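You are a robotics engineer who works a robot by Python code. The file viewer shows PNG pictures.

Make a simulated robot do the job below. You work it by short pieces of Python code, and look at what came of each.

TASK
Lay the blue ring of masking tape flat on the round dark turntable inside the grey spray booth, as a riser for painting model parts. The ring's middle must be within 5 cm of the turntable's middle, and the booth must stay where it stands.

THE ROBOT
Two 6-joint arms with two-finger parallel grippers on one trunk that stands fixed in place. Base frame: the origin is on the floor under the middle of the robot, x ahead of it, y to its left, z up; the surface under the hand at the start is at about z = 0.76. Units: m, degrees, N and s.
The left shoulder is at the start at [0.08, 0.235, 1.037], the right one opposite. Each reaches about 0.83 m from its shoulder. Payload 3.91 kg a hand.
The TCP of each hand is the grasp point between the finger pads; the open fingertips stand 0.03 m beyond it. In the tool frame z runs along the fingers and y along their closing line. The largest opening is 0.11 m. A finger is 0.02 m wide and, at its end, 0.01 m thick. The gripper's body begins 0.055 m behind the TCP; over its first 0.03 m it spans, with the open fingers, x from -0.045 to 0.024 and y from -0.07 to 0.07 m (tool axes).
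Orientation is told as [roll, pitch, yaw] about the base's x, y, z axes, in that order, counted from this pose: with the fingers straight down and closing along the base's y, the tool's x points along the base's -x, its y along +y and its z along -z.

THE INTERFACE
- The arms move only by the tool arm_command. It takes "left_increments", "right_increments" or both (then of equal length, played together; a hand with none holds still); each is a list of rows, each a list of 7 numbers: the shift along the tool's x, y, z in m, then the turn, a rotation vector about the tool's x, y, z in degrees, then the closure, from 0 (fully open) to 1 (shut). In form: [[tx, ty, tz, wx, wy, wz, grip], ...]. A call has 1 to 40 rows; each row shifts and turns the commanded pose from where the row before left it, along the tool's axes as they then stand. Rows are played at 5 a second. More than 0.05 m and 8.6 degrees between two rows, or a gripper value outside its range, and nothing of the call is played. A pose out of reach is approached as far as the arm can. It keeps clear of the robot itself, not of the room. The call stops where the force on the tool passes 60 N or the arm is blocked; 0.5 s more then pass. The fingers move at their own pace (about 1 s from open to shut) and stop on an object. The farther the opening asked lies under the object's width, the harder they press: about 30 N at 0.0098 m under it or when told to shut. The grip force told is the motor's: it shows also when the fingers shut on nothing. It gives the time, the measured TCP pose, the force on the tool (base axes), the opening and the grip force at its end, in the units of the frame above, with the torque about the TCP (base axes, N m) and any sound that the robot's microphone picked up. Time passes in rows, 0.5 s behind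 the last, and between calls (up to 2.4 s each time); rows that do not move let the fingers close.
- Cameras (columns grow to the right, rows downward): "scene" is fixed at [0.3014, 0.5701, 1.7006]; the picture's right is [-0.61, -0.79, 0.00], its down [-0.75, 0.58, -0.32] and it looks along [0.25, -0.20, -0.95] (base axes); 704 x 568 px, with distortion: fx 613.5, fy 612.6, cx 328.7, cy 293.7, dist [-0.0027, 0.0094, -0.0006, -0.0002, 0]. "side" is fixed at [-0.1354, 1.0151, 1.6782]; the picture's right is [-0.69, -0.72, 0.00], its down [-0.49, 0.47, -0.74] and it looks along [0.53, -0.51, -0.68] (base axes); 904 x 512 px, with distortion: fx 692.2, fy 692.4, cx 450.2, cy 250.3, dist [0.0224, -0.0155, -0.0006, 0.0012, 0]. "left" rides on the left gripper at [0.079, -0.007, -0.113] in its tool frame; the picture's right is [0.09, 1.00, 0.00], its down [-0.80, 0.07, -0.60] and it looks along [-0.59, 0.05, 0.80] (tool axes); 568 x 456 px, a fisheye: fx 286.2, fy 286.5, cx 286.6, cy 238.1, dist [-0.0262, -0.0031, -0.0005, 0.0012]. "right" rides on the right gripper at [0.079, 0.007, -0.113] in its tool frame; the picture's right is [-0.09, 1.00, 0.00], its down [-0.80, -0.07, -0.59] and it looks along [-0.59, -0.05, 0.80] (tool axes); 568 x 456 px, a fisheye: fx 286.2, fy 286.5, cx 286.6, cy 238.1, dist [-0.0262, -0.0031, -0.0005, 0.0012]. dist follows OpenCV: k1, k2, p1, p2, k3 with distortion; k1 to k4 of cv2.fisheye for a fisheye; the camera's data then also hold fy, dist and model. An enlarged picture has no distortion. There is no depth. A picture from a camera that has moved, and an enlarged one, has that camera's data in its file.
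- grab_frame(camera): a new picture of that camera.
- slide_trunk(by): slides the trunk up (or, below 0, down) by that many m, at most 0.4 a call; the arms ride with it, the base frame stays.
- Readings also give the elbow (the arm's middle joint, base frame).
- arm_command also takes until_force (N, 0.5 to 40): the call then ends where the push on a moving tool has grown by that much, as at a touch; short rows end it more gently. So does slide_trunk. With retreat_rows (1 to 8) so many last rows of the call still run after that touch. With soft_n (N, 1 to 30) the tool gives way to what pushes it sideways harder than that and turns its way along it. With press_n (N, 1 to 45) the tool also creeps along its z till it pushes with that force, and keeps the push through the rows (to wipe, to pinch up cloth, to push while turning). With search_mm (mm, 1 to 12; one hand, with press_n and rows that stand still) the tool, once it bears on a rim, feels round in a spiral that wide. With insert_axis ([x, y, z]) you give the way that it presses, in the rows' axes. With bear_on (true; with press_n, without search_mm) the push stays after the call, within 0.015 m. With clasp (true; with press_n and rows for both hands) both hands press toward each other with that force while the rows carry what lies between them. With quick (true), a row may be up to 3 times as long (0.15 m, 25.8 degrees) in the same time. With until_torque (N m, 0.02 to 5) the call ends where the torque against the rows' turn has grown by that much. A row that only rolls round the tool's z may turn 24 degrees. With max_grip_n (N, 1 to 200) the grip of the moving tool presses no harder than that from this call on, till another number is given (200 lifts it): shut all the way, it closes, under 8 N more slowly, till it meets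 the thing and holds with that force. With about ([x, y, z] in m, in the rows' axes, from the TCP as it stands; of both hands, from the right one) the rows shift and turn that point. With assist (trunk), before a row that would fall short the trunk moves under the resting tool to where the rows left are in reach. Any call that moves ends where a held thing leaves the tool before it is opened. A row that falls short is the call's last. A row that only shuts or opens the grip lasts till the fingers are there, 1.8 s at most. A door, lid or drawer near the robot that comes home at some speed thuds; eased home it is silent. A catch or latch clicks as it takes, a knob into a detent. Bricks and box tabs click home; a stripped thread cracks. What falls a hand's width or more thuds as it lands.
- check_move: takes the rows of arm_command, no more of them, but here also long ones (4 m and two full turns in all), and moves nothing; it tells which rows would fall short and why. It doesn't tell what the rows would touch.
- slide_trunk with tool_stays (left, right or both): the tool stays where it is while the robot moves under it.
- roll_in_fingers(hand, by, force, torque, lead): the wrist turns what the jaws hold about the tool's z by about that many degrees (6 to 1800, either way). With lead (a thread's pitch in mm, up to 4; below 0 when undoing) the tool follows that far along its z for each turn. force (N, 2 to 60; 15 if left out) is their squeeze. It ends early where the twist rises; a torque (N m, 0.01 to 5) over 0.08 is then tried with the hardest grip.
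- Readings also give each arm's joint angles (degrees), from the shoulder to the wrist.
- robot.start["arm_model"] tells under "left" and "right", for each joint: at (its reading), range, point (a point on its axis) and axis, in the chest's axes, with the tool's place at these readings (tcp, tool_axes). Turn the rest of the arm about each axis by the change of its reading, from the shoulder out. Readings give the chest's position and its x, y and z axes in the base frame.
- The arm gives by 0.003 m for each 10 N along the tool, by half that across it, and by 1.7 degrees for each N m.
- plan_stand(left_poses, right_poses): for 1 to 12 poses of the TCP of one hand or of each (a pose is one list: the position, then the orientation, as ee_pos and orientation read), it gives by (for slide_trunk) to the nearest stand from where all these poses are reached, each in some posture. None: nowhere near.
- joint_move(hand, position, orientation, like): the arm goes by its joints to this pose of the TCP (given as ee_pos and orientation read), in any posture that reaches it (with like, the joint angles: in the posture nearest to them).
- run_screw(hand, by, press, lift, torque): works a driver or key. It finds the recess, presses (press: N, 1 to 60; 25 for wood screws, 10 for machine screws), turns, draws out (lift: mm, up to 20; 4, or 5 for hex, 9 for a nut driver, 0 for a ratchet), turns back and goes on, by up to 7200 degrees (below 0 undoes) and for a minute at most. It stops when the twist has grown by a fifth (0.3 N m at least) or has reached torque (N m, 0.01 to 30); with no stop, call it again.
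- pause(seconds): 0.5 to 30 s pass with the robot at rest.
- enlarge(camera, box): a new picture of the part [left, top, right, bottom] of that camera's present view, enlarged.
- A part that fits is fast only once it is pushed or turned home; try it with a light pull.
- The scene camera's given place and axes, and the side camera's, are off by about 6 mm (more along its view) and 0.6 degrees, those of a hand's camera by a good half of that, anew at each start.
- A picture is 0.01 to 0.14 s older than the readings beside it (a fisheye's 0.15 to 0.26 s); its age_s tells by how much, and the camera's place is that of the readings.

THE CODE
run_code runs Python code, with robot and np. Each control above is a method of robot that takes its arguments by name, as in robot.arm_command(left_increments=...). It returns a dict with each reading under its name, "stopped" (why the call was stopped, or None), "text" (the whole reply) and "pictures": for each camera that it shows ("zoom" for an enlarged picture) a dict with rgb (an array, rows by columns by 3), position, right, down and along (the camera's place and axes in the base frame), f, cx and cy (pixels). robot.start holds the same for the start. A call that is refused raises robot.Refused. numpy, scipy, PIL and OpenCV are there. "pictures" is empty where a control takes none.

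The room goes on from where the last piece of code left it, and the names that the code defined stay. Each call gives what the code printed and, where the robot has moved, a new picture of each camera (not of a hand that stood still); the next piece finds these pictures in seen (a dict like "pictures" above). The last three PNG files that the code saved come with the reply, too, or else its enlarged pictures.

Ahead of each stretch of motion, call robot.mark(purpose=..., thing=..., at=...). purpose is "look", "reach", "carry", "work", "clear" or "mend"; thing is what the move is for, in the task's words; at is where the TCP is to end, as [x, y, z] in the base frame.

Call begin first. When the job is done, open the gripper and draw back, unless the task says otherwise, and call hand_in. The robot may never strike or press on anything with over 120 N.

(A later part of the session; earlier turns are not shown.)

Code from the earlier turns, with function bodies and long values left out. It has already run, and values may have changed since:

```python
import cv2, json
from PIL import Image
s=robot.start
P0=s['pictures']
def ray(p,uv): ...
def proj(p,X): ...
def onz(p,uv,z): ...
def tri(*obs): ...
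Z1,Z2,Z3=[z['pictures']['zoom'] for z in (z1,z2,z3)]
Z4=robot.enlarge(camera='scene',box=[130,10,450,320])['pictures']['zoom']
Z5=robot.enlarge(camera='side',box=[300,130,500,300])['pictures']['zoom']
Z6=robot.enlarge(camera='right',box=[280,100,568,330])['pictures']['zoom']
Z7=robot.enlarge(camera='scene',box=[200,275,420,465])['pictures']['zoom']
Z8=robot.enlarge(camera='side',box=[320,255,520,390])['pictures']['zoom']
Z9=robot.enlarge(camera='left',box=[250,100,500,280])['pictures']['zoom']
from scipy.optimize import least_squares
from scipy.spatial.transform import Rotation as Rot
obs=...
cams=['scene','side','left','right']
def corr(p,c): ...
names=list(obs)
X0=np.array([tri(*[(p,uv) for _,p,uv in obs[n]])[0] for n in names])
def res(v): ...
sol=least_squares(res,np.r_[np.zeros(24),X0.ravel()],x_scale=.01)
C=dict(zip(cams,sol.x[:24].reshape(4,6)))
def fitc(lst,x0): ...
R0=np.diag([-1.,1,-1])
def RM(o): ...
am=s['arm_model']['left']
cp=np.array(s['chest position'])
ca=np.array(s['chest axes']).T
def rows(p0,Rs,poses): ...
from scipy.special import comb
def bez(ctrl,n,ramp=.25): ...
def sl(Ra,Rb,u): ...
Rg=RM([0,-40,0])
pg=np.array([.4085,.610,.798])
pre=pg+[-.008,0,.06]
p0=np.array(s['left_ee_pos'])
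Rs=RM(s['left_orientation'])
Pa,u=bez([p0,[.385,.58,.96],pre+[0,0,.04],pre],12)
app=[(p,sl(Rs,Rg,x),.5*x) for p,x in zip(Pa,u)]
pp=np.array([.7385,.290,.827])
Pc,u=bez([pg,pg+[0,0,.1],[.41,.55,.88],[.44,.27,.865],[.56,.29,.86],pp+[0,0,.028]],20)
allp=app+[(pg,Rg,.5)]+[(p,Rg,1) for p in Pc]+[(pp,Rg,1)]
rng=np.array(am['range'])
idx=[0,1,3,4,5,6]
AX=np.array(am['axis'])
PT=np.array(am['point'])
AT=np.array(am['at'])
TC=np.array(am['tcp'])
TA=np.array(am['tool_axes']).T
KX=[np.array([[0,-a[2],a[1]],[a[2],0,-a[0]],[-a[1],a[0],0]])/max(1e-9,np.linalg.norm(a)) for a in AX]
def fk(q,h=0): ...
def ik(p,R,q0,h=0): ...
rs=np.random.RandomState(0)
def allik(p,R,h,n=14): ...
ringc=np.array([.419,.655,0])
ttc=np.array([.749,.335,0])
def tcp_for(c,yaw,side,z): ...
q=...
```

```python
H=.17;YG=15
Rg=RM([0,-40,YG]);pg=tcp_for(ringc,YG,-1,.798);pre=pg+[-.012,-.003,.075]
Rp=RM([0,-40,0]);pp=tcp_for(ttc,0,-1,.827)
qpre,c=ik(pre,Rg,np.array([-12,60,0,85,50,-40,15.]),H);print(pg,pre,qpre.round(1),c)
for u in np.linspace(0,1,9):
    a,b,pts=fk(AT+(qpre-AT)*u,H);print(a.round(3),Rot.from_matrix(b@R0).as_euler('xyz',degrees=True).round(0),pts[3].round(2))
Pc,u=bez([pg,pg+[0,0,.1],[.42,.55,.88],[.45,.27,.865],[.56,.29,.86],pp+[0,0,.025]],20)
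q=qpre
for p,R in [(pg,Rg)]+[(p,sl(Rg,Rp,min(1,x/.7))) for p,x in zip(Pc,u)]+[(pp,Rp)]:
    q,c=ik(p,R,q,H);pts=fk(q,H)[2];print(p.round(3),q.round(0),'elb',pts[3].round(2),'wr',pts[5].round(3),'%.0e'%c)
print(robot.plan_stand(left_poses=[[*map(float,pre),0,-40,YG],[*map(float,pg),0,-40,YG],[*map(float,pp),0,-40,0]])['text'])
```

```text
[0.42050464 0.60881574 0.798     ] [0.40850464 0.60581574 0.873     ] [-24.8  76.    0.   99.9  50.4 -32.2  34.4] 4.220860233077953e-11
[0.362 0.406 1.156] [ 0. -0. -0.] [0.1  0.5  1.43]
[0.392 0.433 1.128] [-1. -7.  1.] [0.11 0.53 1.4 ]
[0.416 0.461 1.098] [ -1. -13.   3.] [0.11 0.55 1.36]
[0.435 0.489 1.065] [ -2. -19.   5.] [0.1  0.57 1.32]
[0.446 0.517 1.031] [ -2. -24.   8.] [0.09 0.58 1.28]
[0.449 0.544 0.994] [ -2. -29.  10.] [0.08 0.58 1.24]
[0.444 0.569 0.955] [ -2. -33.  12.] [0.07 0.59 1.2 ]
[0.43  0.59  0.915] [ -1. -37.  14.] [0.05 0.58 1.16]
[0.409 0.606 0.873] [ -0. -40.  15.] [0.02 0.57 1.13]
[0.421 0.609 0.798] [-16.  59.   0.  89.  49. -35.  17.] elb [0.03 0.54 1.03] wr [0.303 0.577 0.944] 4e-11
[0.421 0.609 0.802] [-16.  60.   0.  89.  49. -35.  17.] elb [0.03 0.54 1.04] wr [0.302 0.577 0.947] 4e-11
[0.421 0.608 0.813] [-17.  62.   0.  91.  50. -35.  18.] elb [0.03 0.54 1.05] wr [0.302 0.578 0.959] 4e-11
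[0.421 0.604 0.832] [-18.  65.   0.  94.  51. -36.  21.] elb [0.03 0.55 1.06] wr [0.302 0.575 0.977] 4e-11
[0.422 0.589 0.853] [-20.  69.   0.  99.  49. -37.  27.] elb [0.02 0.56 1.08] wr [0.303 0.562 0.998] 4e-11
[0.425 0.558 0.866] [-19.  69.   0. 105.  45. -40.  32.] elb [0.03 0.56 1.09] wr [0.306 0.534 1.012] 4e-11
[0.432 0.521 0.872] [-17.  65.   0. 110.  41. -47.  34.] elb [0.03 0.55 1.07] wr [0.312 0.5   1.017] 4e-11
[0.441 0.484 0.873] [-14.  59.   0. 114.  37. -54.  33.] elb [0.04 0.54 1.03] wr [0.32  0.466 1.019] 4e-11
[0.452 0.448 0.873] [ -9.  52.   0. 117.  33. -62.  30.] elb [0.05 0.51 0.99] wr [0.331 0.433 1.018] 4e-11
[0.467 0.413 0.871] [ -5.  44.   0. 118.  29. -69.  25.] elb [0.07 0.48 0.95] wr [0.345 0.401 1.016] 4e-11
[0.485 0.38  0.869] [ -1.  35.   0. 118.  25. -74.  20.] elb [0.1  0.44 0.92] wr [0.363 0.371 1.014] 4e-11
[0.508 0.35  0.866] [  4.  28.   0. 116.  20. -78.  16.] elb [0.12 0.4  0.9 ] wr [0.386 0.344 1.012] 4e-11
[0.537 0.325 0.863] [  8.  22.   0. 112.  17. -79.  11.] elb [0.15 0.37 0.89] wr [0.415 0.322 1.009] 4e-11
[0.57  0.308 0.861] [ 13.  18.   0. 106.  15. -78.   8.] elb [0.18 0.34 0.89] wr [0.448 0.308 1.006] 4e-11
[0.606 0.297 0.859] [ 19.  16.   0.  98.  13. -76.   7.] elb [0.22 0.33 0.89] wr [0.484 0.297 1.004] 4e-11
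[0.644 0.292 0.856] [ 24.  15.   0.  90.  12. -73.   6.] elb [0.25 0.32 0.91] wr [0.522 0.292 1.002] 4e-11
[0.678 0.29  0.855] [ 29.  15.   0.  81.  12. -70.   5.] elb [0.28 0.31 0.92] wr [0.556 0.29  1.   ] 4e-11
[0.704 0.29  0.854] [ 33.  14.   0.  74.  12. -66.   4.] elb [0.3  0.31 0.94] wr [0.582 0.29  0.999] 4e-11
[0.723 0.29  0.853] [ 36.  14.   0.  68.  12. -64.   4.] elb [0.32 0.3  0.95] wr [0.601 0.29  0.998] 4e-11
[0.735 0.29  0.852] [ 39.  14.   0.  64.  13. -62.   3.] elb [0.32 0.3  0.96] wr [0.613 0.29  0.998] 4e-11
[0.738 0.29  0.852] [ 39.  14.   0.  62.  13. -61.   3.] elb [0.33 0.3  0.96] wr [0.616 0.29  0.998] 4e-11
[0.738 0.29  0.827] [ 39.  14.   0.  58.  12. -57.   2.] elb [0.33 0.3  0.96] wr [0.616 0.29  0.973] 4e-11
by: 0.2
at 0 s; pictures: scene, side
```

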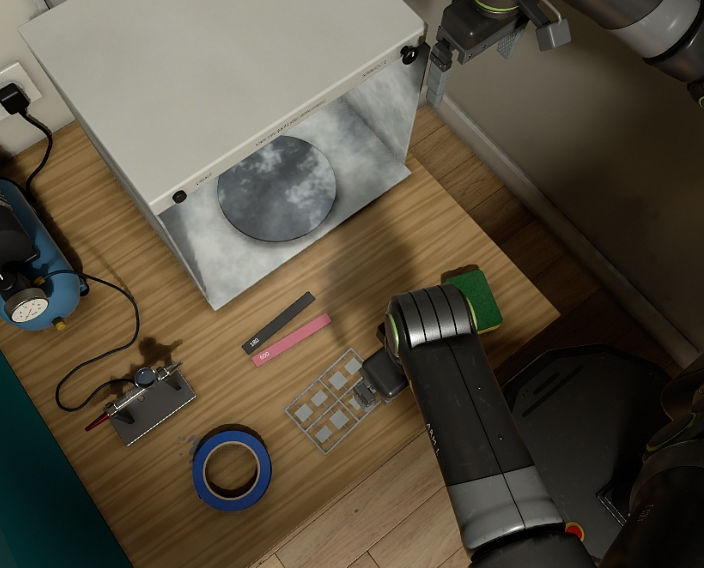

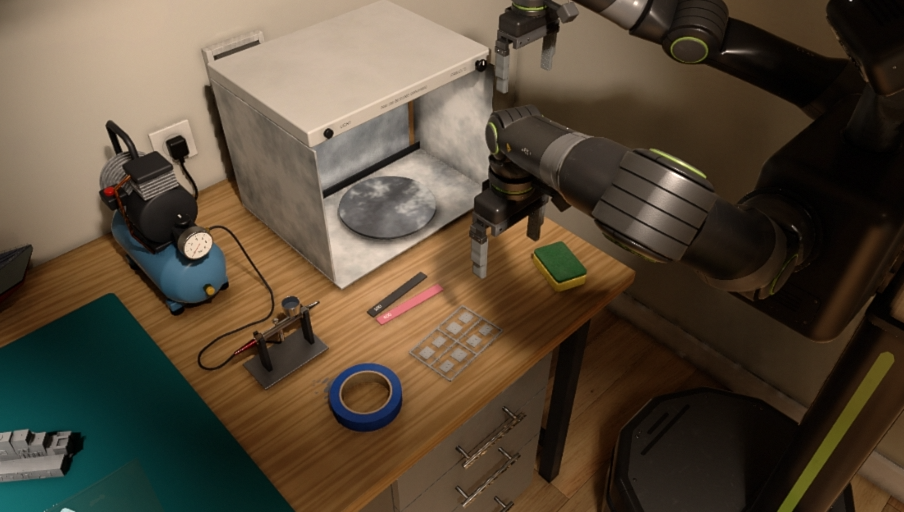

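```python
H=.2
qpre,c=ik(pre,Rg,qpre,H)
robot.mark(purpose='reach',thing='blue ring of masking tape',at=pg.round(4).tolist())
r=robot.slide_trunk(by=H);print(r['text'])
if not r['stopped']:
    like=qpre.round(1).tolist();like[2]=0.0
    r=robot.joint_move(hand='left',position=pre.tolist(),orientation=[0,-40,YG],like=like);print(r['text'])
```

```text
clock: 2.9
left_ee_pos: [0.3654, 0.4086, 1.1832]
left_orientation: [-0.1, 0.1, -0.1]
left_contact_force: [-0.4, 0.4, 0.0]
left_ft_torque: [-0.01, -0.02, -0.01]
left_gripper_width: 0.11
left_gripper_force: 0.0
left_joint angles: [-0.3, 129.6, 0.0, 120.6, 125.3, -70.7, 24.5]
left_elbow: [0.1008, 0.5037, 1.4625]
right_ee_pos: [0.6017, 0.1161, 1.2777]
right_orientation: [-0.2, 0.2, 0.0]
right_contact_force: [0.5, 0.2, 0.5]
right_ft_torque: [0.02, 0.03, -0.01]
right_gripper_width: 0.1101
right_gripper_force: 0.0
right_joint angles: [116.3, -11.4, 0.0, 7.1, 26.3, -112.5, 36.0]
right_elbow: [0.3682, -0.0431, 1.3771]
trunk travel left (down, up): [-0.732, 0.208]
chest position: [0.0047, 0.0034, 1.2361]
chest axes: [[1.0, 0.0, -0.0039], [0.0, 1.0, -0.0029], [0.0039, 0.0029, 1.0]]
clock: 6.3
left_ee_pos: [0.4082, 0.6066, 0.8734]
left_orientation: [0.1, -40.0, 14.9]
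left_contact_force: [0.2, 0.3, -0.2]
left_ft_torque: [-0.02, -0.01, 0.01]
left_gripper_width: 0.11
left_gripper_force: 0.0
left_joint angles: [-22.7, 69.8, 0.0, 97.8, 48.0, -33.5, 29.9]
left_elbow: [0.015, 0.5614, 1.1258]
right_ee_pos: [0.6014, 0.1149, 1.2783]
right_orientation: [-0.1, 0.1, 0.0]
right_contact_force: [0.5, -0.3, -0.3]
right_ft_torque: [0.03, 0.05, -0.02]
right_gripper_width: 0.1101
right_gripper_force: 0.0
right_joint angles: [116.2, -11.3, 0.0, 7.1, 26.3, -112.5, 35.9]
right_elbow: [0.3702, -0.0432, 1.3776]
trunk travel left (down, up): [-0.732, 0.208]
chest position: [0.0037, 0.0037, 1.2374]
chest axes: [[1.0, 0.0, -0.0033], [0.0, 1.0, -0.0032], [0.0033, 0.0032, 1.0]]
at 6 s; pictures: scene, right, left, side
```

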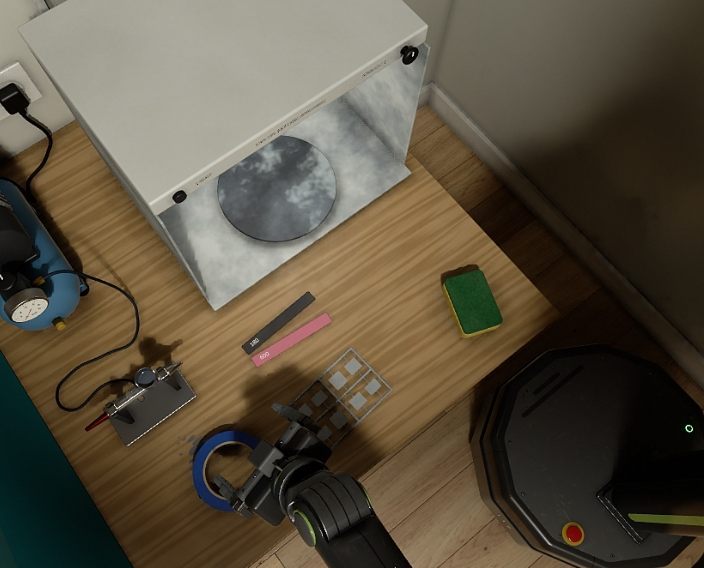

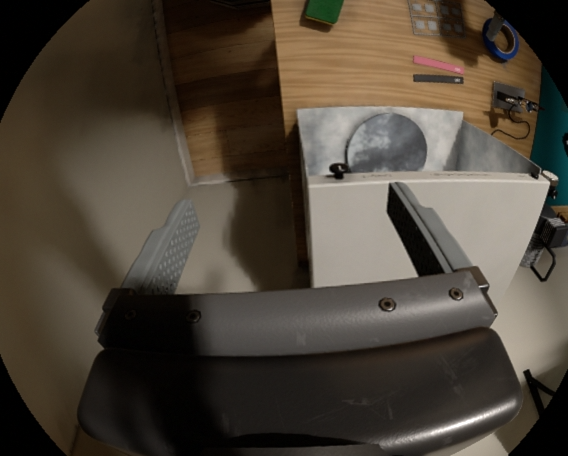

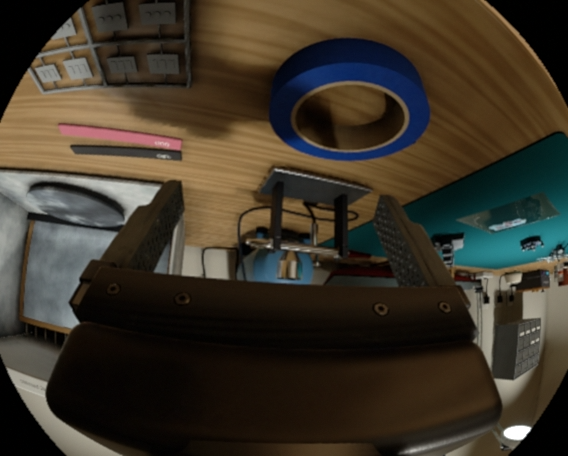

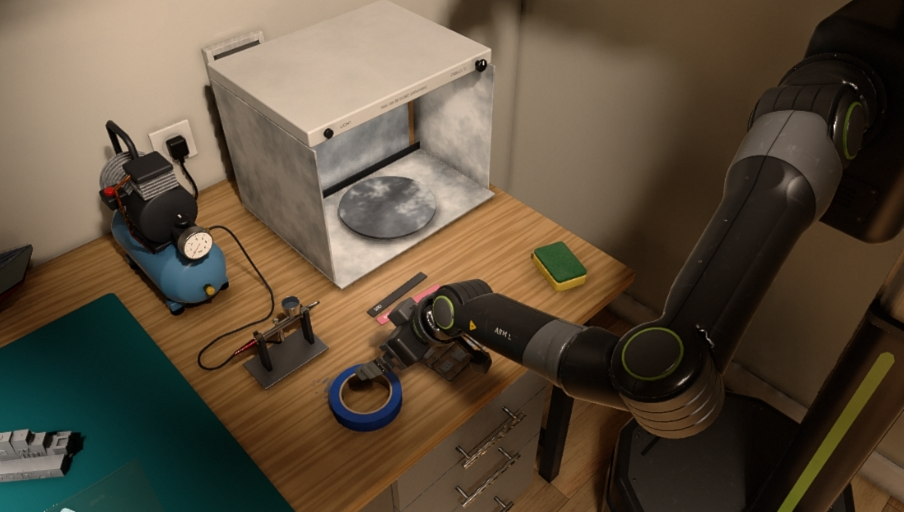

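```python
L1=seen['left']
ZL=robot.enlarge(camera='left',box=[255,20,445,175])['pictures']['zoom']
def circ(c,r,z,n=72):
    a=np.linspace(0,2*np.pi,n,endpoint=False);return np.c_[c[0]+r*np.cos(a),c[1]+r*np.sin(a),np.full(n,z)]
def overlay(p,sets,fn,k=2):
    im=cv2.resize(p['rgb'],None,fx=k,fy=k,interpolation=cv2.INTER_CUBIC);im=np.clip(im*1.5,0,255).astype(np.uint8)
    for S in sets:
        for u in proj(p,S): cv2.circle(im,(int((u[0]+.5)*k),int((u[1]+.5)*k)),1,(255,255,0),-1)
    Image.fromarray(im).save(fn)
overlay(ZL,[circ(ringc,.056,.789),circ(ringc,.038,.789),circ(ringc,.056,.764)],'o.png')
ZT=robot.enlarge(camera='left',box=[10,110,200,260])['pictures']['zoom']
overlay(ZT,[circ(ttc,.1,.793)],'o2.png')
print(proj(L1,sol.x[24:].reshape(-1,3)[[0,2,4,5,6,7]]).round(1),L1['position'])
```

```text
[[194.7  89.5]
 [ 47.   94.7]
 [ 76.1 151.6]
 [185.3 160. ]
 [ 63.2 131.4]
 [185.2 148.7]] [0.2818 0.5652 0.9084]
at 6 s; pictures: o.png, o2.png
```

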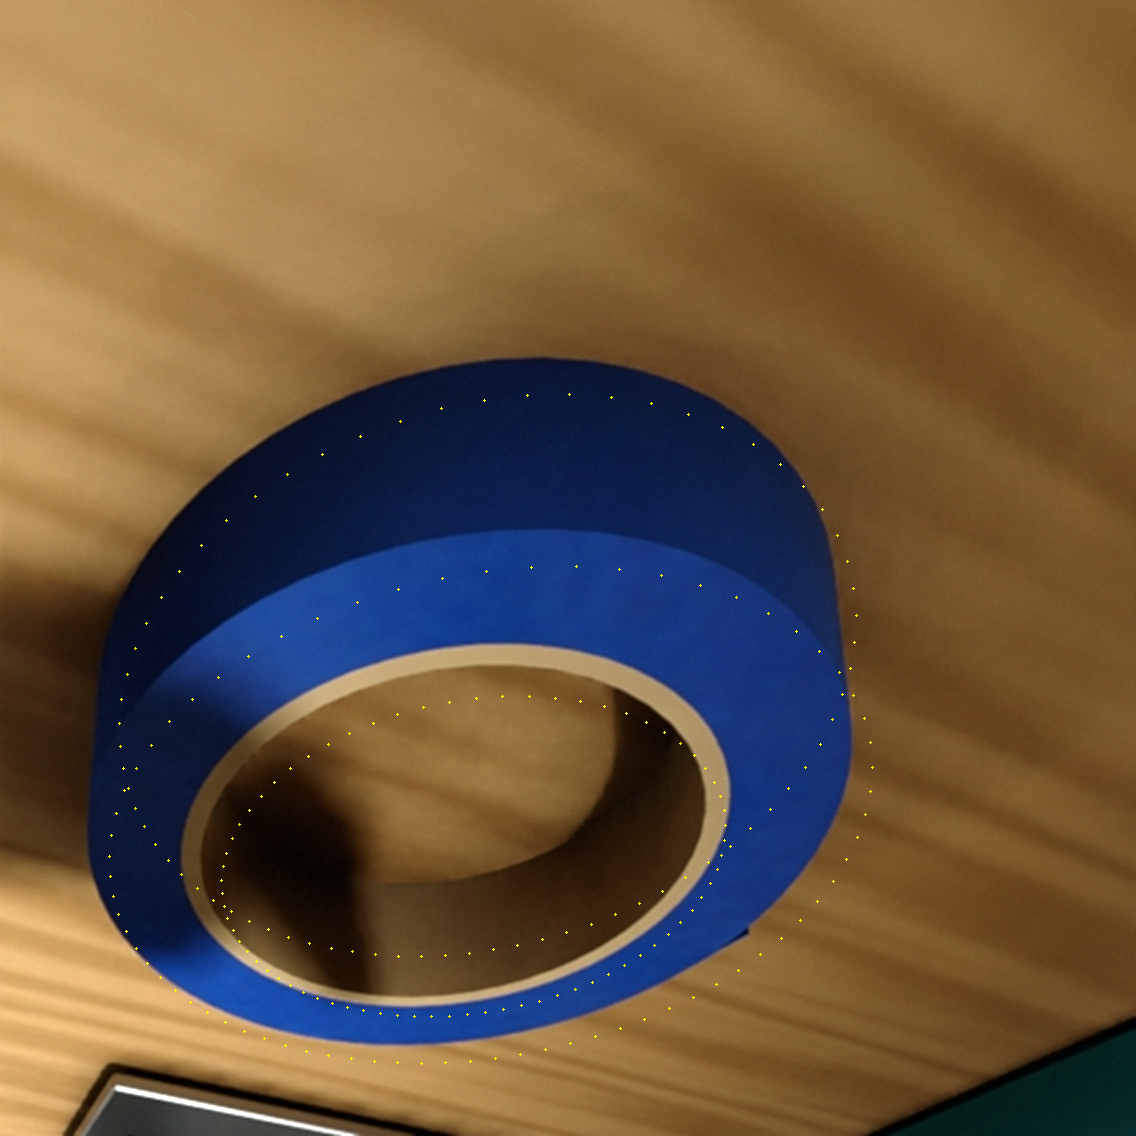

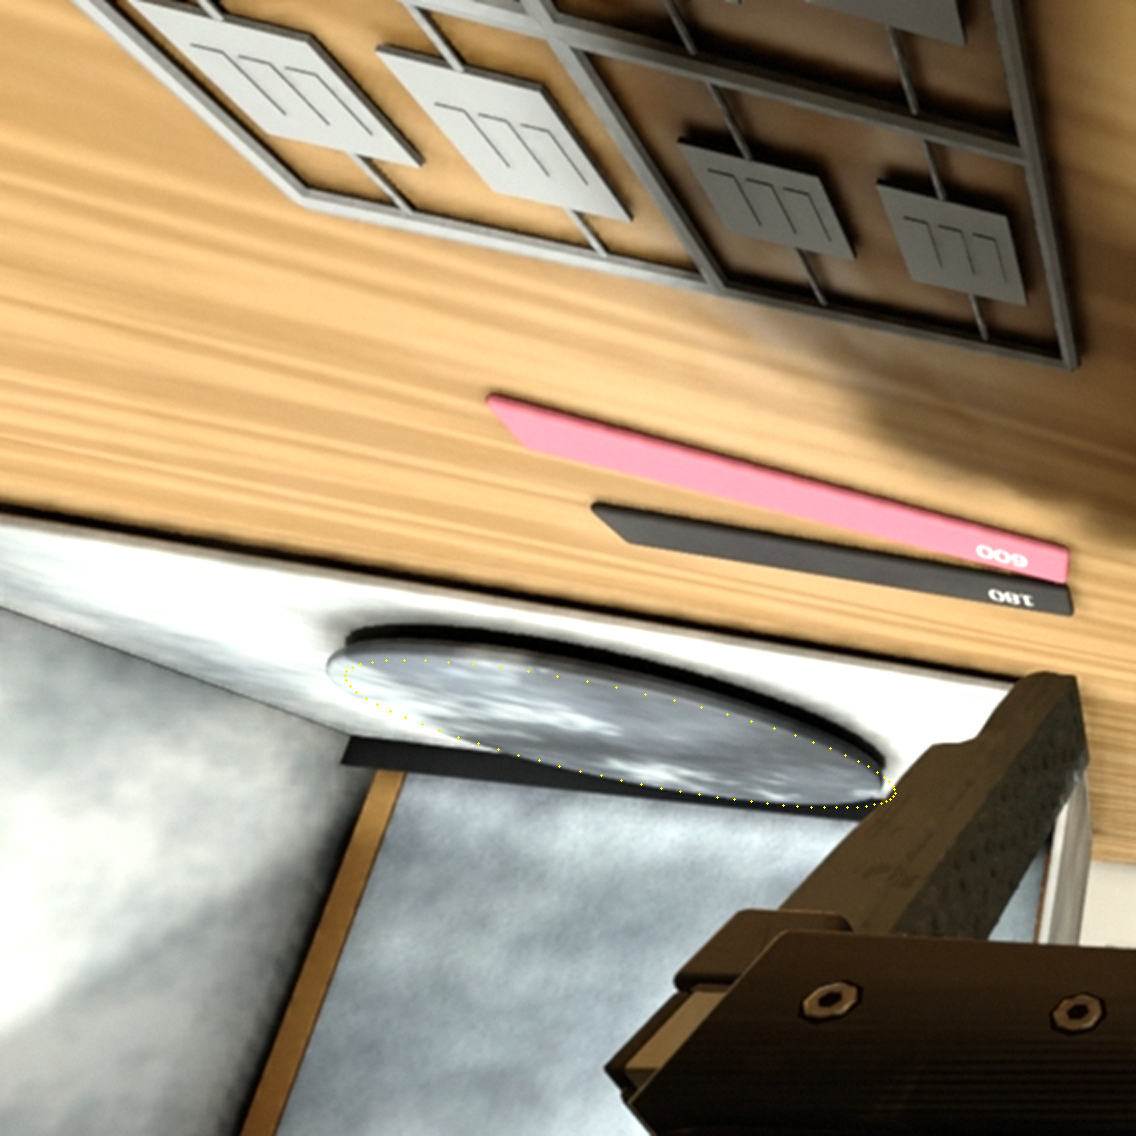

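```python
h2=lambda u:(np.array(u,float)/2-.5)
for n,u in dict(A=(1068,360),C=(305,200),E=(610,526),F=(1072,602),G=(506,426),H=(1067,568)).items(): obs[n].append(('left',ZT,h2(u)))
obs['D'].append(('scene',seen['scene'],(392,391)))
R1=seen['right']
obs['I'].append(('right',R1,(463,112)));obs['J'].append(('right',R1,(297.5,109)))
obs['L'].append(('right',R1,(549,181)));obs['N'].append(('right',R1,(339,167)))
obs.pop('R',None)
def corr(p,c):
    q=dict(p);B=np.stack([p['right'],p['down'],p['along']],1);R=Rot.from_rotvec(B@c[3:]).as_matrix()
    q['position']=p['position']+B@c[:3]
    for k in('right','down','along'): q[k]=R@p[k]
    return q
ro=[('scene',Z1,[(165,320),(355,122),(534,305),(345,505),(220,182)]),('side',Z2,[(271,255),(470,93),(641,235),(445,398)]),('left',ZL,h2([(540,529),(300,584),(88,840),(400,1045),(851,740),(760,580),(650,988)]))]
ri=[('scene',Z1,[(224,315),(352,182),(474,308),(346,441)]),('side',Z2,[(330,248),(465,138),(581,236),(447,346)]),('left',ZL,h2([(490,665),(201,860),(410,996),(706,800)])),('left',Z9,[(337,335),(449,297),(413,270),(368,364)])]
rb=[('side',Z2,[(446,445)]),('left',ZL,h2([(540,357),(300,420)]))]
names=list(obs)
X0=np.array([tri(*[(p,uv) for _,p,uv in obs[n]])[0] for n in names])
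def res(v):
    Cc=v[:24].reshape(4,6);g=v[24:30];X=v[30:].reshape(-1,3);r=[]
    for n,x in zip(names,X):
        for c,p,uv in obs[n]:
            r+=list((proj(corr(p,Cc[cams.index(c)]),x)[0]-uv)/max(1.0,p['f']/1500))
    for lst,z,rad in((ro,g[2],g[3]),(ri,g[2],g[4]),(rb,g[5],g[3])):
        for c,p,uv in lst:
            Q=onz(corr(p,Cc[cams.index(c)]),uv,z);r+=list((np.hypot(Q[:,0]-g[0],Q[:,1]-g[1])-rad)/.0007)
    for i in range(4):
        k=1 if i<2 else .55
        r+=list(Cc[i,:3]/(np.array([.004,.004,.007])*k))+list(Cc[i,3:]/np.radians(.4*k))
    return np.array(r)
sol=least_squares(res,np.r_[np.zeros(24),.419,.655,.789,.056,.038,.764,X0.ravel()],x_scale=.01,loss='soft_l1')
C=dict(zip(cams,sol.x[:24].reshape(4,6)));print(sol.cost)
for c in cams: print(c,C[c][:3].round(4),np.degrees(C[c][3:]).round(2))
print('ring',sol.x[24:30].round(4),np.sqrt(np.diag(np.linalg.inv(sol.jac.T@sol.jac)))[24:30].round(4))
for n,x in zip(names,sol.x[30:].reshape(-1,3)): print(n,x.round(4))
ttobs=[('scene',Z4,[(219,325),(330,425),(437,330),(345,231),(250,395),(400,253)]),('side',Z5,[(267,235),(415,138),(561,222),(410,323)]),('right',Z6,[(250,367),(282,398),(181,425)]),('left',ZT,h2([(327,670),(600,776),(886,790)]))]
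print('turntable',fitc(ttobs,[.75,.33,.78,.1]))
pe=np.array(r['left_ee_pos']);Re=RM(r['left_orientation'])
tips=np.array([[x,y,.03] for x in(-.01,.01) for y in(-.065,-.055,.055,.065)])@Re.T+pe
ZF=robot.enlarge(camera='left',box=[140,140,430,280])['pictures']['zoom']
overlay(corr(ZF,C['left']),[tips],'o.png')
ZS=robot.enlarge(camera='scene',box=[190,380,340,530])['pictures']['zoom']
overlay(corr(ZS,C['scene']),[tips],'o2.png')
```

```text
20.9354420035355
scene [-0.0016  0.0014  0.007 ] [ 0.44  0.02 -0.33]
side [ 0.002  -0.0006  0.0163] [ 0.15  0.38 -0.04]
left [-0.0015 -0.0007  0.0063] [-0.12  0.06  0.3 ]
right [ 0.0002 -0.0012  0.0065] [-0.01 -0.19 -0.04]
ring [0.4227 0.6509 0.7861 0.0553 0.0375 0.7618] [0.0012 0.0022 0.0014 0.0003 0.0002 0.0016]
A [0.4486 0.5389 0.7633]
B [0.3606 0.5295 0.763 ]
C [0.4634 0.4017 0.7639]
D [0.3748 0.3924 0.7631]
E [0.57   0.3971 0.7647]
F [0.5602 0.5346 0.7648]
G [0.5247 0.397  0.765 ]
H [0.5354 0.5345 0.7655]
I [0.6402 0.5348 0.7697]
J [0.6405 0.1319 0.7749]
K [0.3048 0.1019 0.7592]
L [0.6695 0.535  1.0856]
M [0.6648 0.5029 1.0738]
N [0.6563 0.171  1.0749]
O [0.9726 0.535  1.0856]
turntable (array([0.7494, 0.3332, 0.7903, 0.0987]), np.float64(0.0016))
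at 6 s; pictures: o.png, o2.png
```

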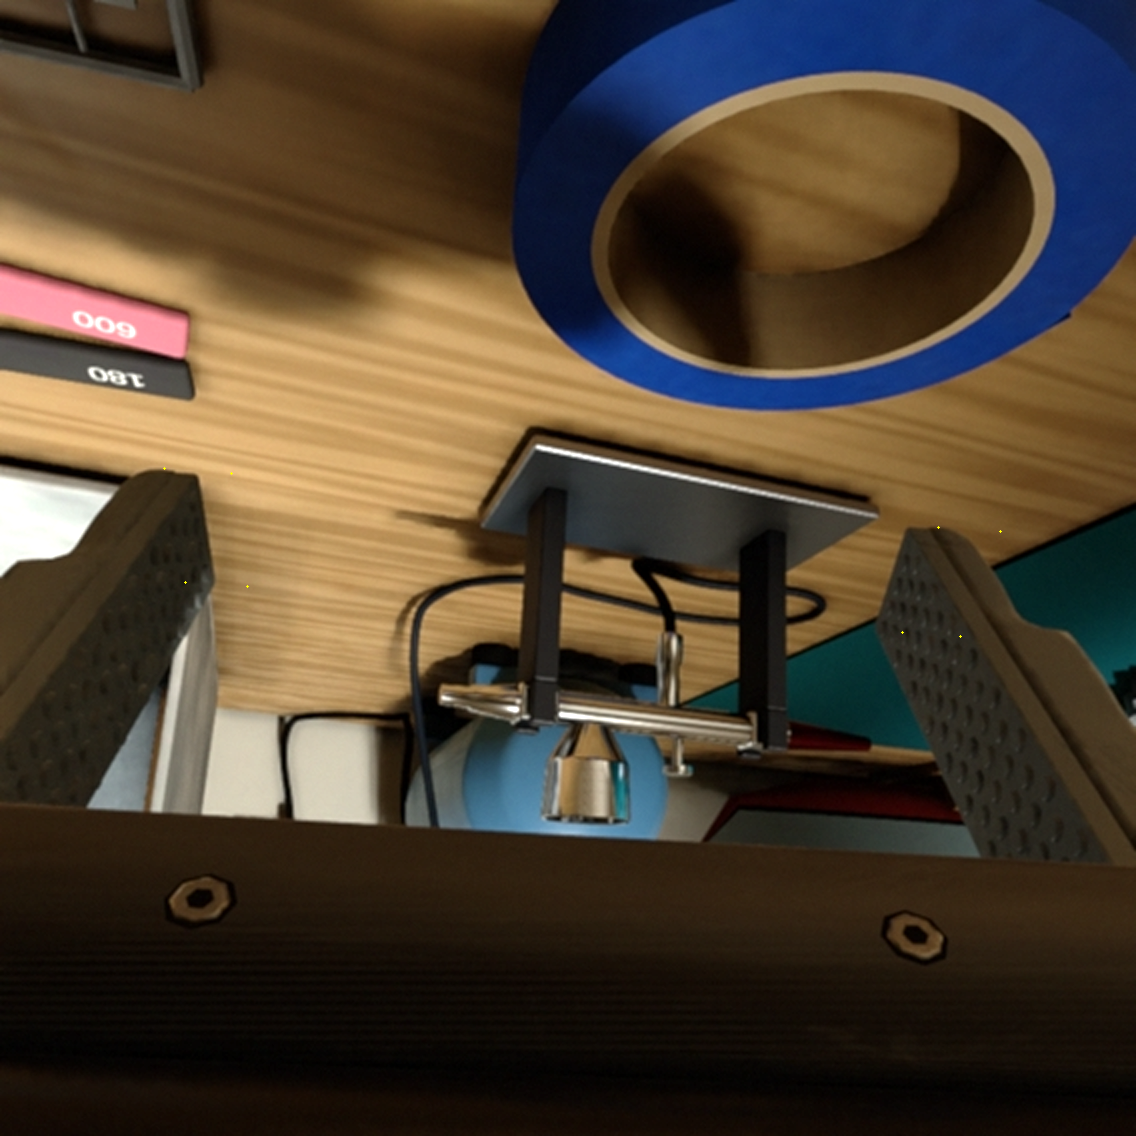

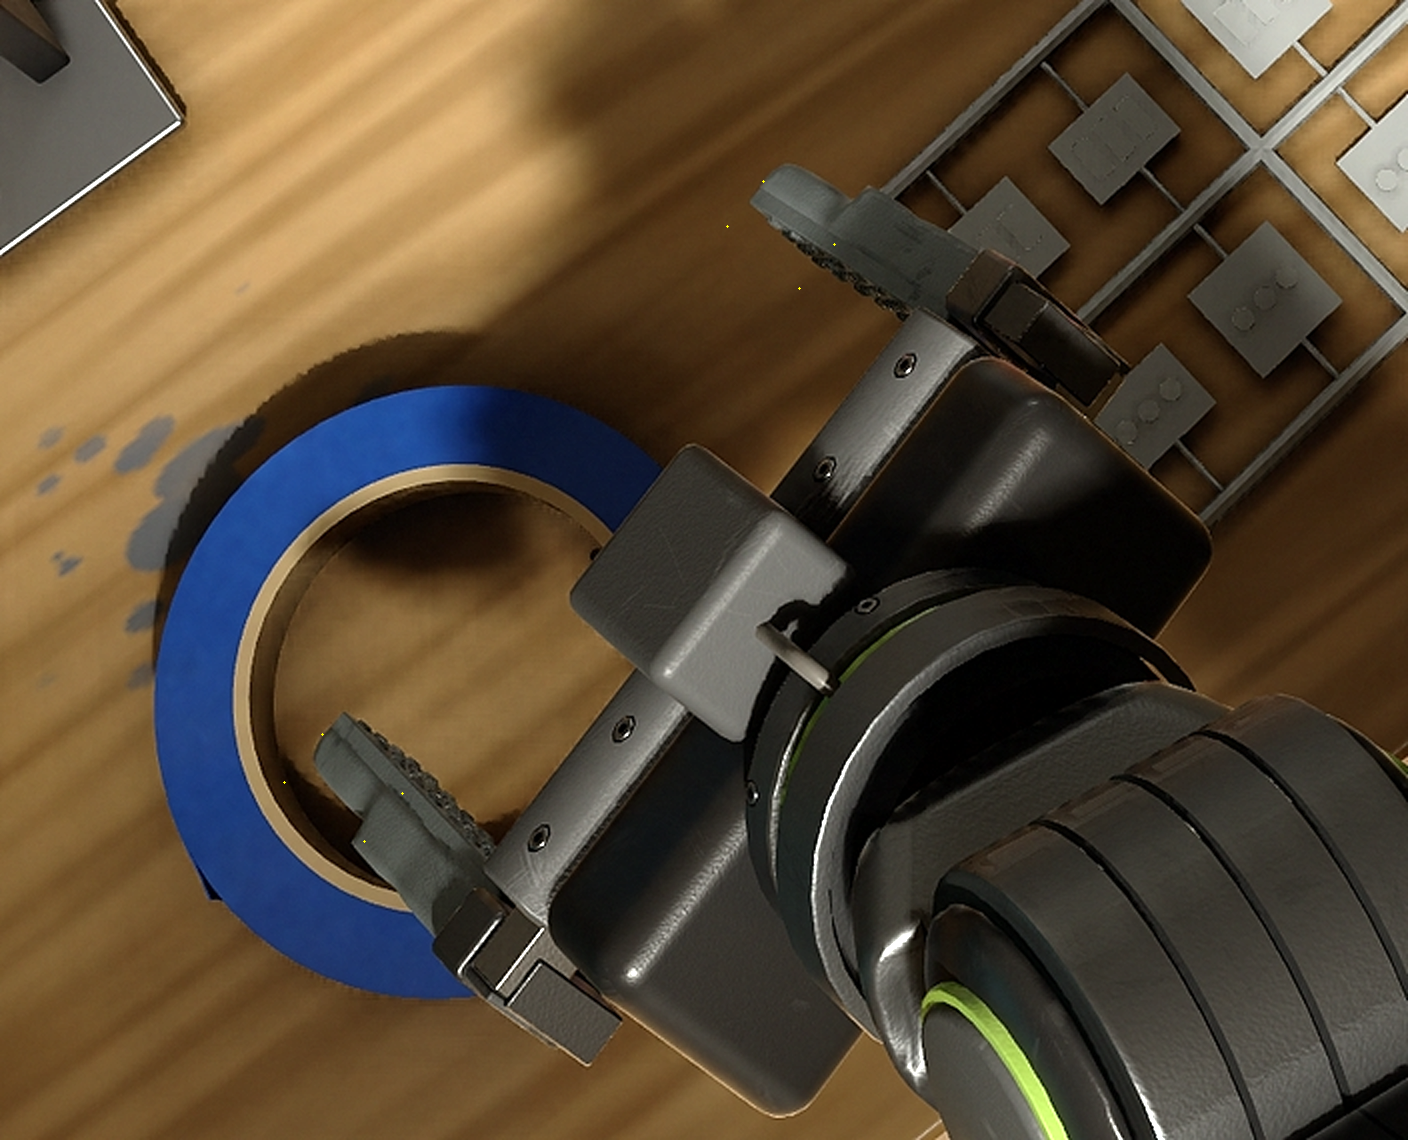

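```python
known=[('left',ZF,[.01,-.055,.03],(197,475)),('left',ZF,[-.01,-.055,.03],(215,586)),('left',ZF,[.01,.055,.03],(909,528)),('left',ZF,[-.01,.055,.03],(874,628)),('scene',ZS,[-.01,-.055,.03],(749,203)),('scene',ZS,[-.01,.055,.03],(345,710))]
def res2(v):
    Cc=v[:24].reshape(4,6);o=list(res(v))
    for c,p,x,uv in known: o+=list((proj(corr(p,Cc[cams.index(c)]),pe+Re@np.array(x))[0]-h2(uv))/2)
    return np.array(o)
sol=least_squares(res2,sol.x,x_scale=.01,loss='soft_l1');C=dict(zip(cams,sol.x[:24].reshape(4,6)));print(sol.cost)
for c in cams: print(c,C[c][:3].round(4),np.degrees(C[c][3:]).round(2))
g=sol.x[24:30];print('ring',g.round(4))
tt=fitc(ttobs,[.75,.33,.78,.1]);print('turntable',tt)
for n,x in zip(names,sol.x[30:].reshape(-1,3)):
    if n in 'IJLMN': print(n,x.round(4))
ringc=np.array([g[0],g[1],0]);ttc=np.array([*tt[0][:2],0])
pg=tcp_for(ringc,YG,-1,g[5]+.0294+.004);print(pg)
Pd,u=bez([pe,pg+[0,0,.045],pg],9,.3)
G=1-.05/.11
rw=rows(pe,Re,[(p,Rg,G) for p in Pd]);print(robot.check_move(left_increments=rw)['text'])
```

```text
26.298726359316568
scene [-0.004   0.0044  0.0059] [ 0.4  -0.05 -0.36]
side [0.001  0.0006 0.013 ] [ 0.06  0.28 -0.04]
left [ 0.0033 -0.0006  0.0074] [-0.02  0.15  0.31]
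right [ 0.0037 -0.0021  0.0068] [ 0.   -0.07  0.01]
ring [0.4221 0.6561 0.7853 0.0554 0.0375 0.7609]
turntable (array([0.7496, 0.3383, 0.7888, 0.0988]), np.float64(0.0018))
I [0.6398 0.5401 0.7688]
J [0.6405 0.1367 0.7733]
L [0.669  0.5399 1.0852]
M [0.6643 0.5079 1.0734]
N [0.6563 0.1754 1.0737]
[0.42359018 0.60990147 0.79431117]
every row is in reach
at 6 s; pictures: scene, side
```

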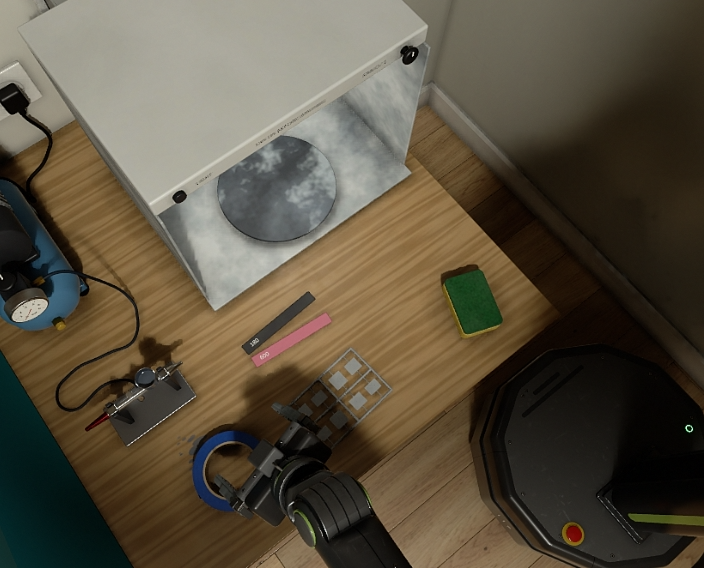

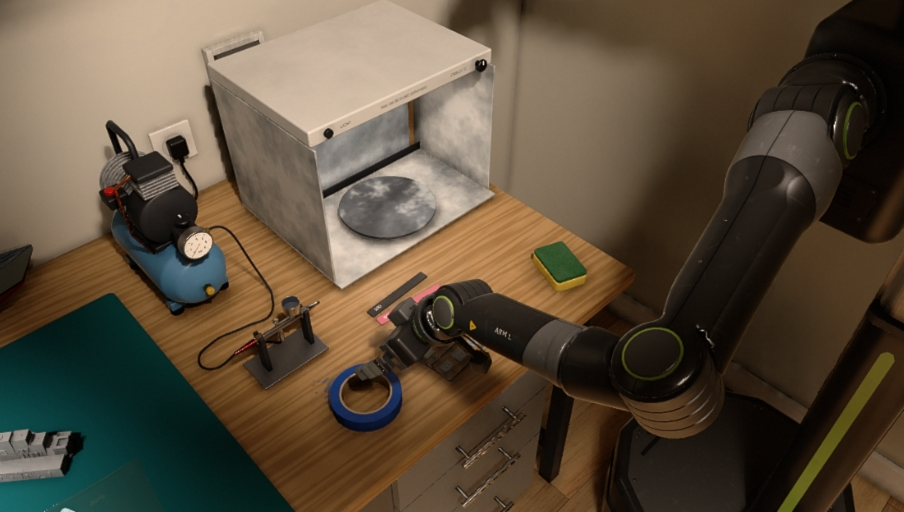

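```python
def show(r):
    print(r['stopped']);print('\n'.join(l for l in r['text'].split('\n') if not l.startswith(('right','chest axes','trunk travel'))))
pg[2]=.7953
Pd,u=bez([pe,pg+[0,0,.045],pg],9,.3)
robot.mark(purpose='reach',thing='blue ring of masking tape',at=pg.round(4).tolist())
r=robot.arm_command(left_increments=rows(pe,Re,[(p,Rg,G) for p in Pd]));show(r)
if not r['stopped'] and np.linalg.norm(r['left_contact_force'])<3 and np.linalg.norm(r['left_ee_pos']-pg)<.003:
    r=robot.arm_command(left_increments=[[0,0,0,0,0,0,1]],max_grip_n=25);show(r)
```

```text
None
clock: 8.5
left_ee_pos: [0.4231, 0.6081, 0.7944]
left_orientation: [0.0, -39.7, 14.9]
left_contact_force: [-1.2, 0.9, 0.0]
left_ft_torque: [-0.02, -0.01, 0.01]
left_gripper_width: 0.0504
left_gripper_force: 0.1
left_joint angles: [-13.5, 54.3, 0.0, 84.3, 48.2, -34.2, 11.4]
left_elbow: [0.0353, 0.5191, 1.0349]
left joints allow a turn about the tool's z of: [180.0, -160.0]
chest position: [0.0039, 0.0036, 1.2374]
None
clock: 10.1
left_ee_pos: [0.423, 0.6085, 0.7949]
left_orientation: [-0.1, -39.8, 14.9]
left_contact_force: [0.4, -0.1, 2.1]
left_mean force: [0.2, -0.2, 0.36]
left_ft_torque: [0.04, 0.07, -0.01]
left_gripper_width: 0.0184
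left_gripper_force: 23.1
left_joint angles: [-13.5, 54.4, 0.0, 84.3, 48.6, -34.0, 11.2]
left_elbow: [0.0319, 0.521, 1.038]
left joints allow a turn about the tool's z of: [180.0, -160.0]
chest position: [0.0039, 0.0034, 1.2374]
at 10 s; pictures: scene, left, side
```

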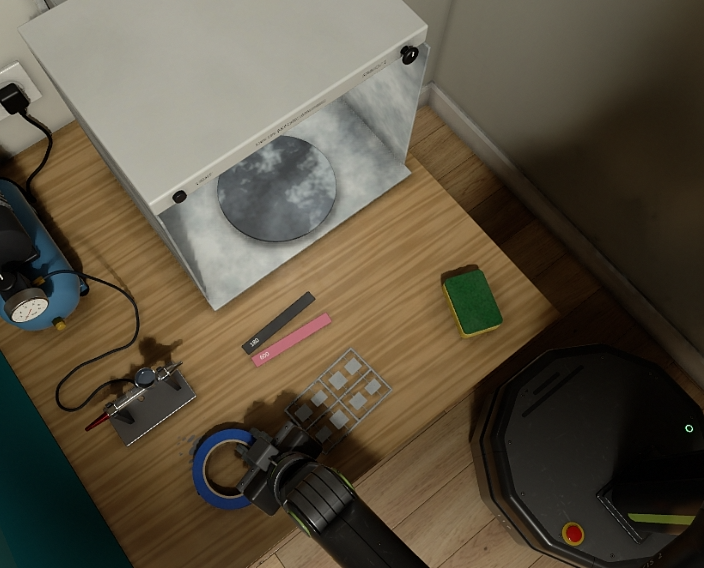

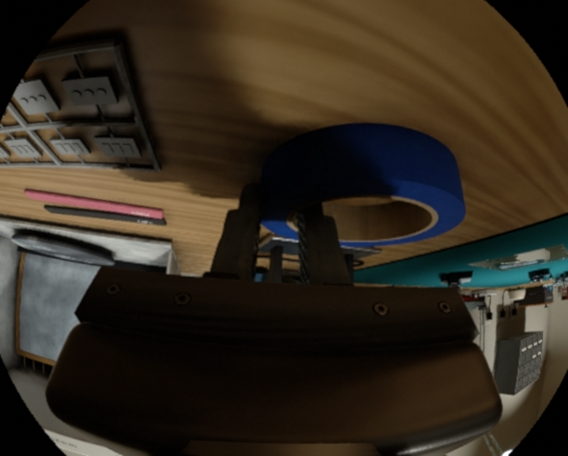

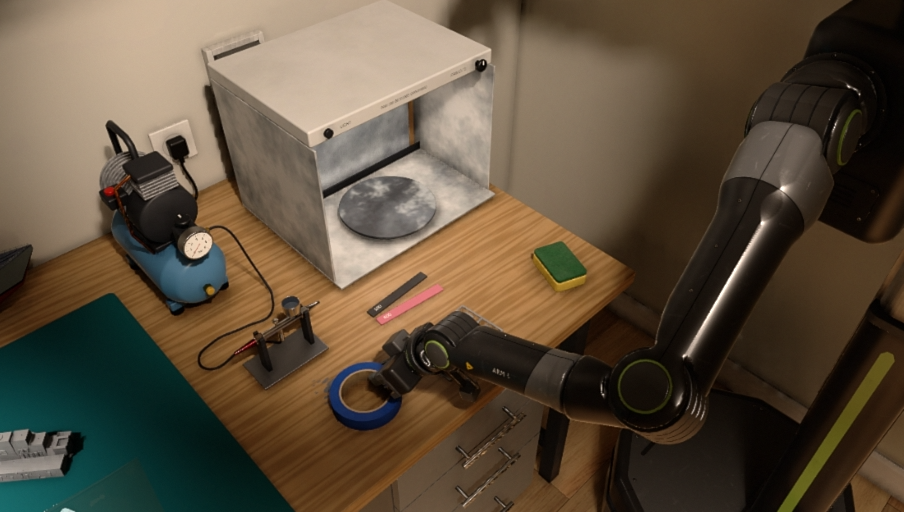

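```python
pe=np.array(r['left_ee_pos']);Re=RM(r['left_orientation']);pgr,Rgr=pe.copy(),Re.copy()
ZG=robot.enlarge(camera='left',box=[230,100,480,270])['pictures']['zoom']
overlay(corr(ZG,C['left']),[circ(ringc,g[3],g[2]),circ(ringc,g[4],g[2]),circ(ringc,g[3],g[5])],'o.png')
pp=tcp_for(ttc,0,-1,pe[2]+tt[0][2]-g[5]);print(pp)
Pc,u=bez([pe,pe+[0,0,.1],[.42,.55,.88],[.45,.27,.865],[.56,pp[1],.86],pp+[0,0,.022]],21)
rwc=rows(pe,Re,[(p,sl(Re,Rp,min(1,x/.7)),1) for p,x in zip(Pc,u)])
print(np.linalg.norm(np.array(rwc)[:,:3],axis=1).round(3))
print(robot.check_move(left_increments=rwc)['text'])
```

```text
[0.7391     0.2933     0.82278883]
[0.003 0.01  0.017 0.024 0.031 0.036 0.036 0.036 0.036 0.036 0.036 0.036
 0.036 0.036 0.036 0.036 0.031 0.024 0.017 0.01  0.003]
every row is in reach
at 10 s; pictures: scene, side, o.png
```

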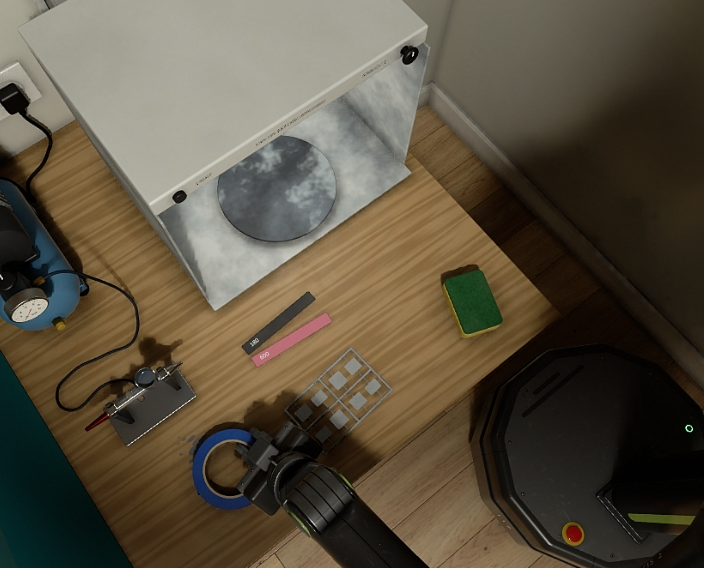

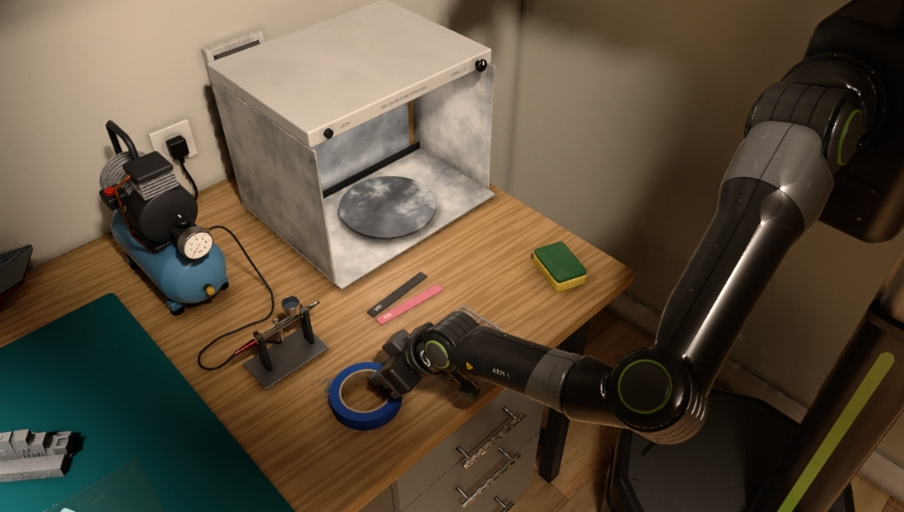

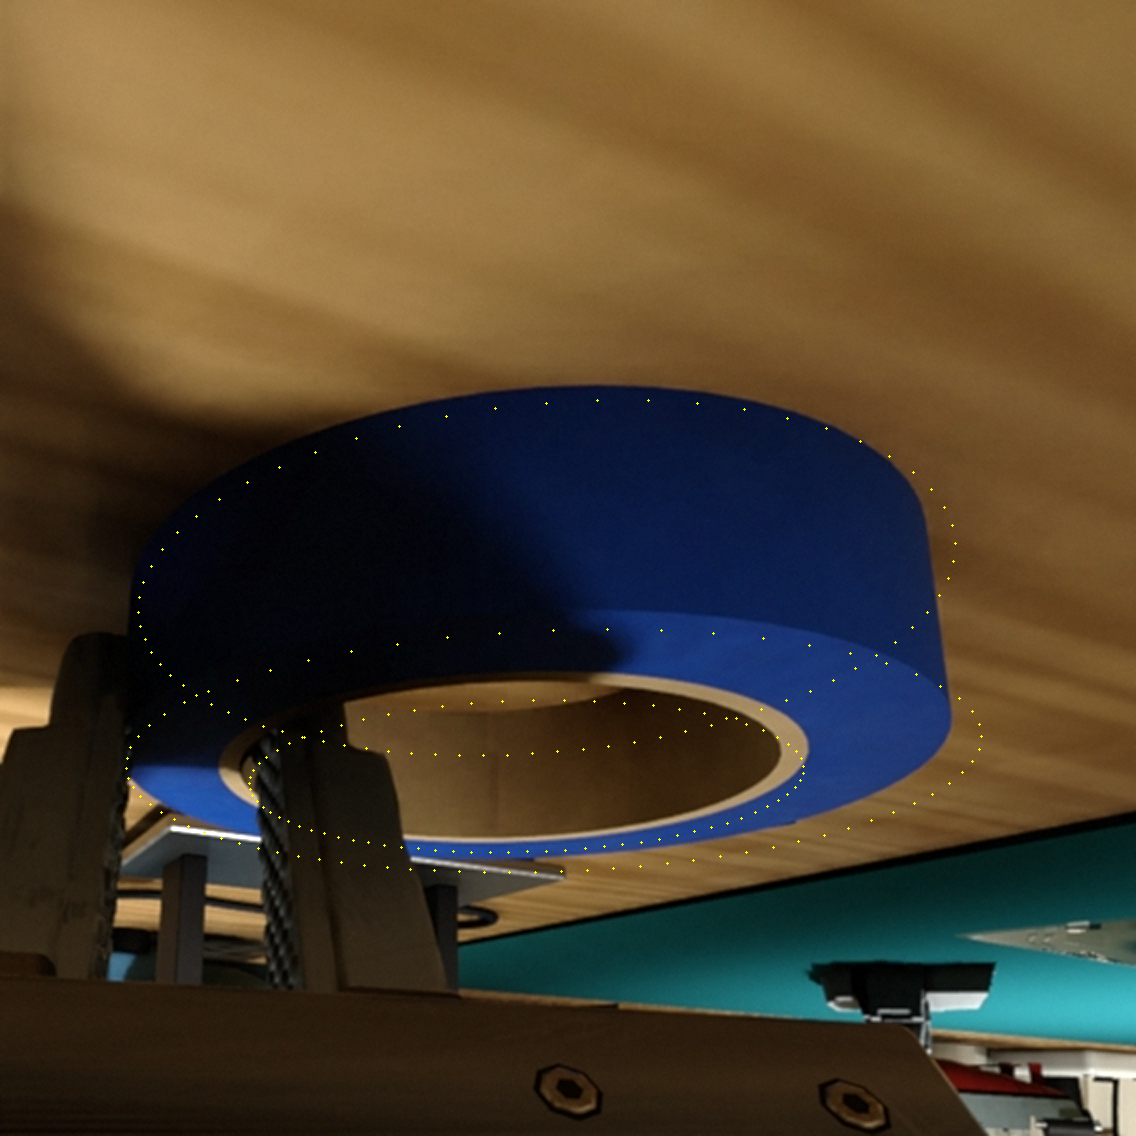

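```python
robot.mark(purpose='carry',thing='blue ring of masking tape',at=pp.round(4).tolist())
r=robot.arm_command(left_increments=rwc);show(r)
ZG2=robot.enlarge(camera='left',box=[230,100,480,270])['pictures']['zoom']
pe=np.array(r['left_ee_pos']);Re=RM(r['left_orientation'])
mv=lambda S:(S-pgr)@Rgr@Re.T+pe
overlay(corr(ZG2,C['left']),[mv(circ(ringc,g[3],g[2])),mv(circ(ringc,g[4],g[2])),mv(circ(ringc,g[3],g[5])),circ(ttc,.099,tt[0][2],200)],'o.png')
Image.fromarray(robot.enlarge(camera='side',box=[290,60,560,300])['pictures']['zoom']['rgb']).save('o2.png')
```

```text
None
clock: 14.8
left_ee_pos: [0.7403, 0.2947, 0.8468]
left_orientation: [0.1, -40.2, 0.0]
left_contact_force: [-0.2, 0.5, -0.1]
left_ft_torque: [-0.05, 0.01, -0.03]
left_gripper_width: 0.0184
left_gripper_force: 23.0
left_joint angles: [38.1, 13.9, 0.0, 58.0, 12.5, -55.5, 2.2]
left_elbow: [0.3205, 0.2965, 0.9878]
left joints allow a turn about the tool's z of: [170.0, -170.0]
chest position: [0.0059, 0.0022, 1.2375]
at 15 s; pictures: scene, left, side, o.png, o2.png
```

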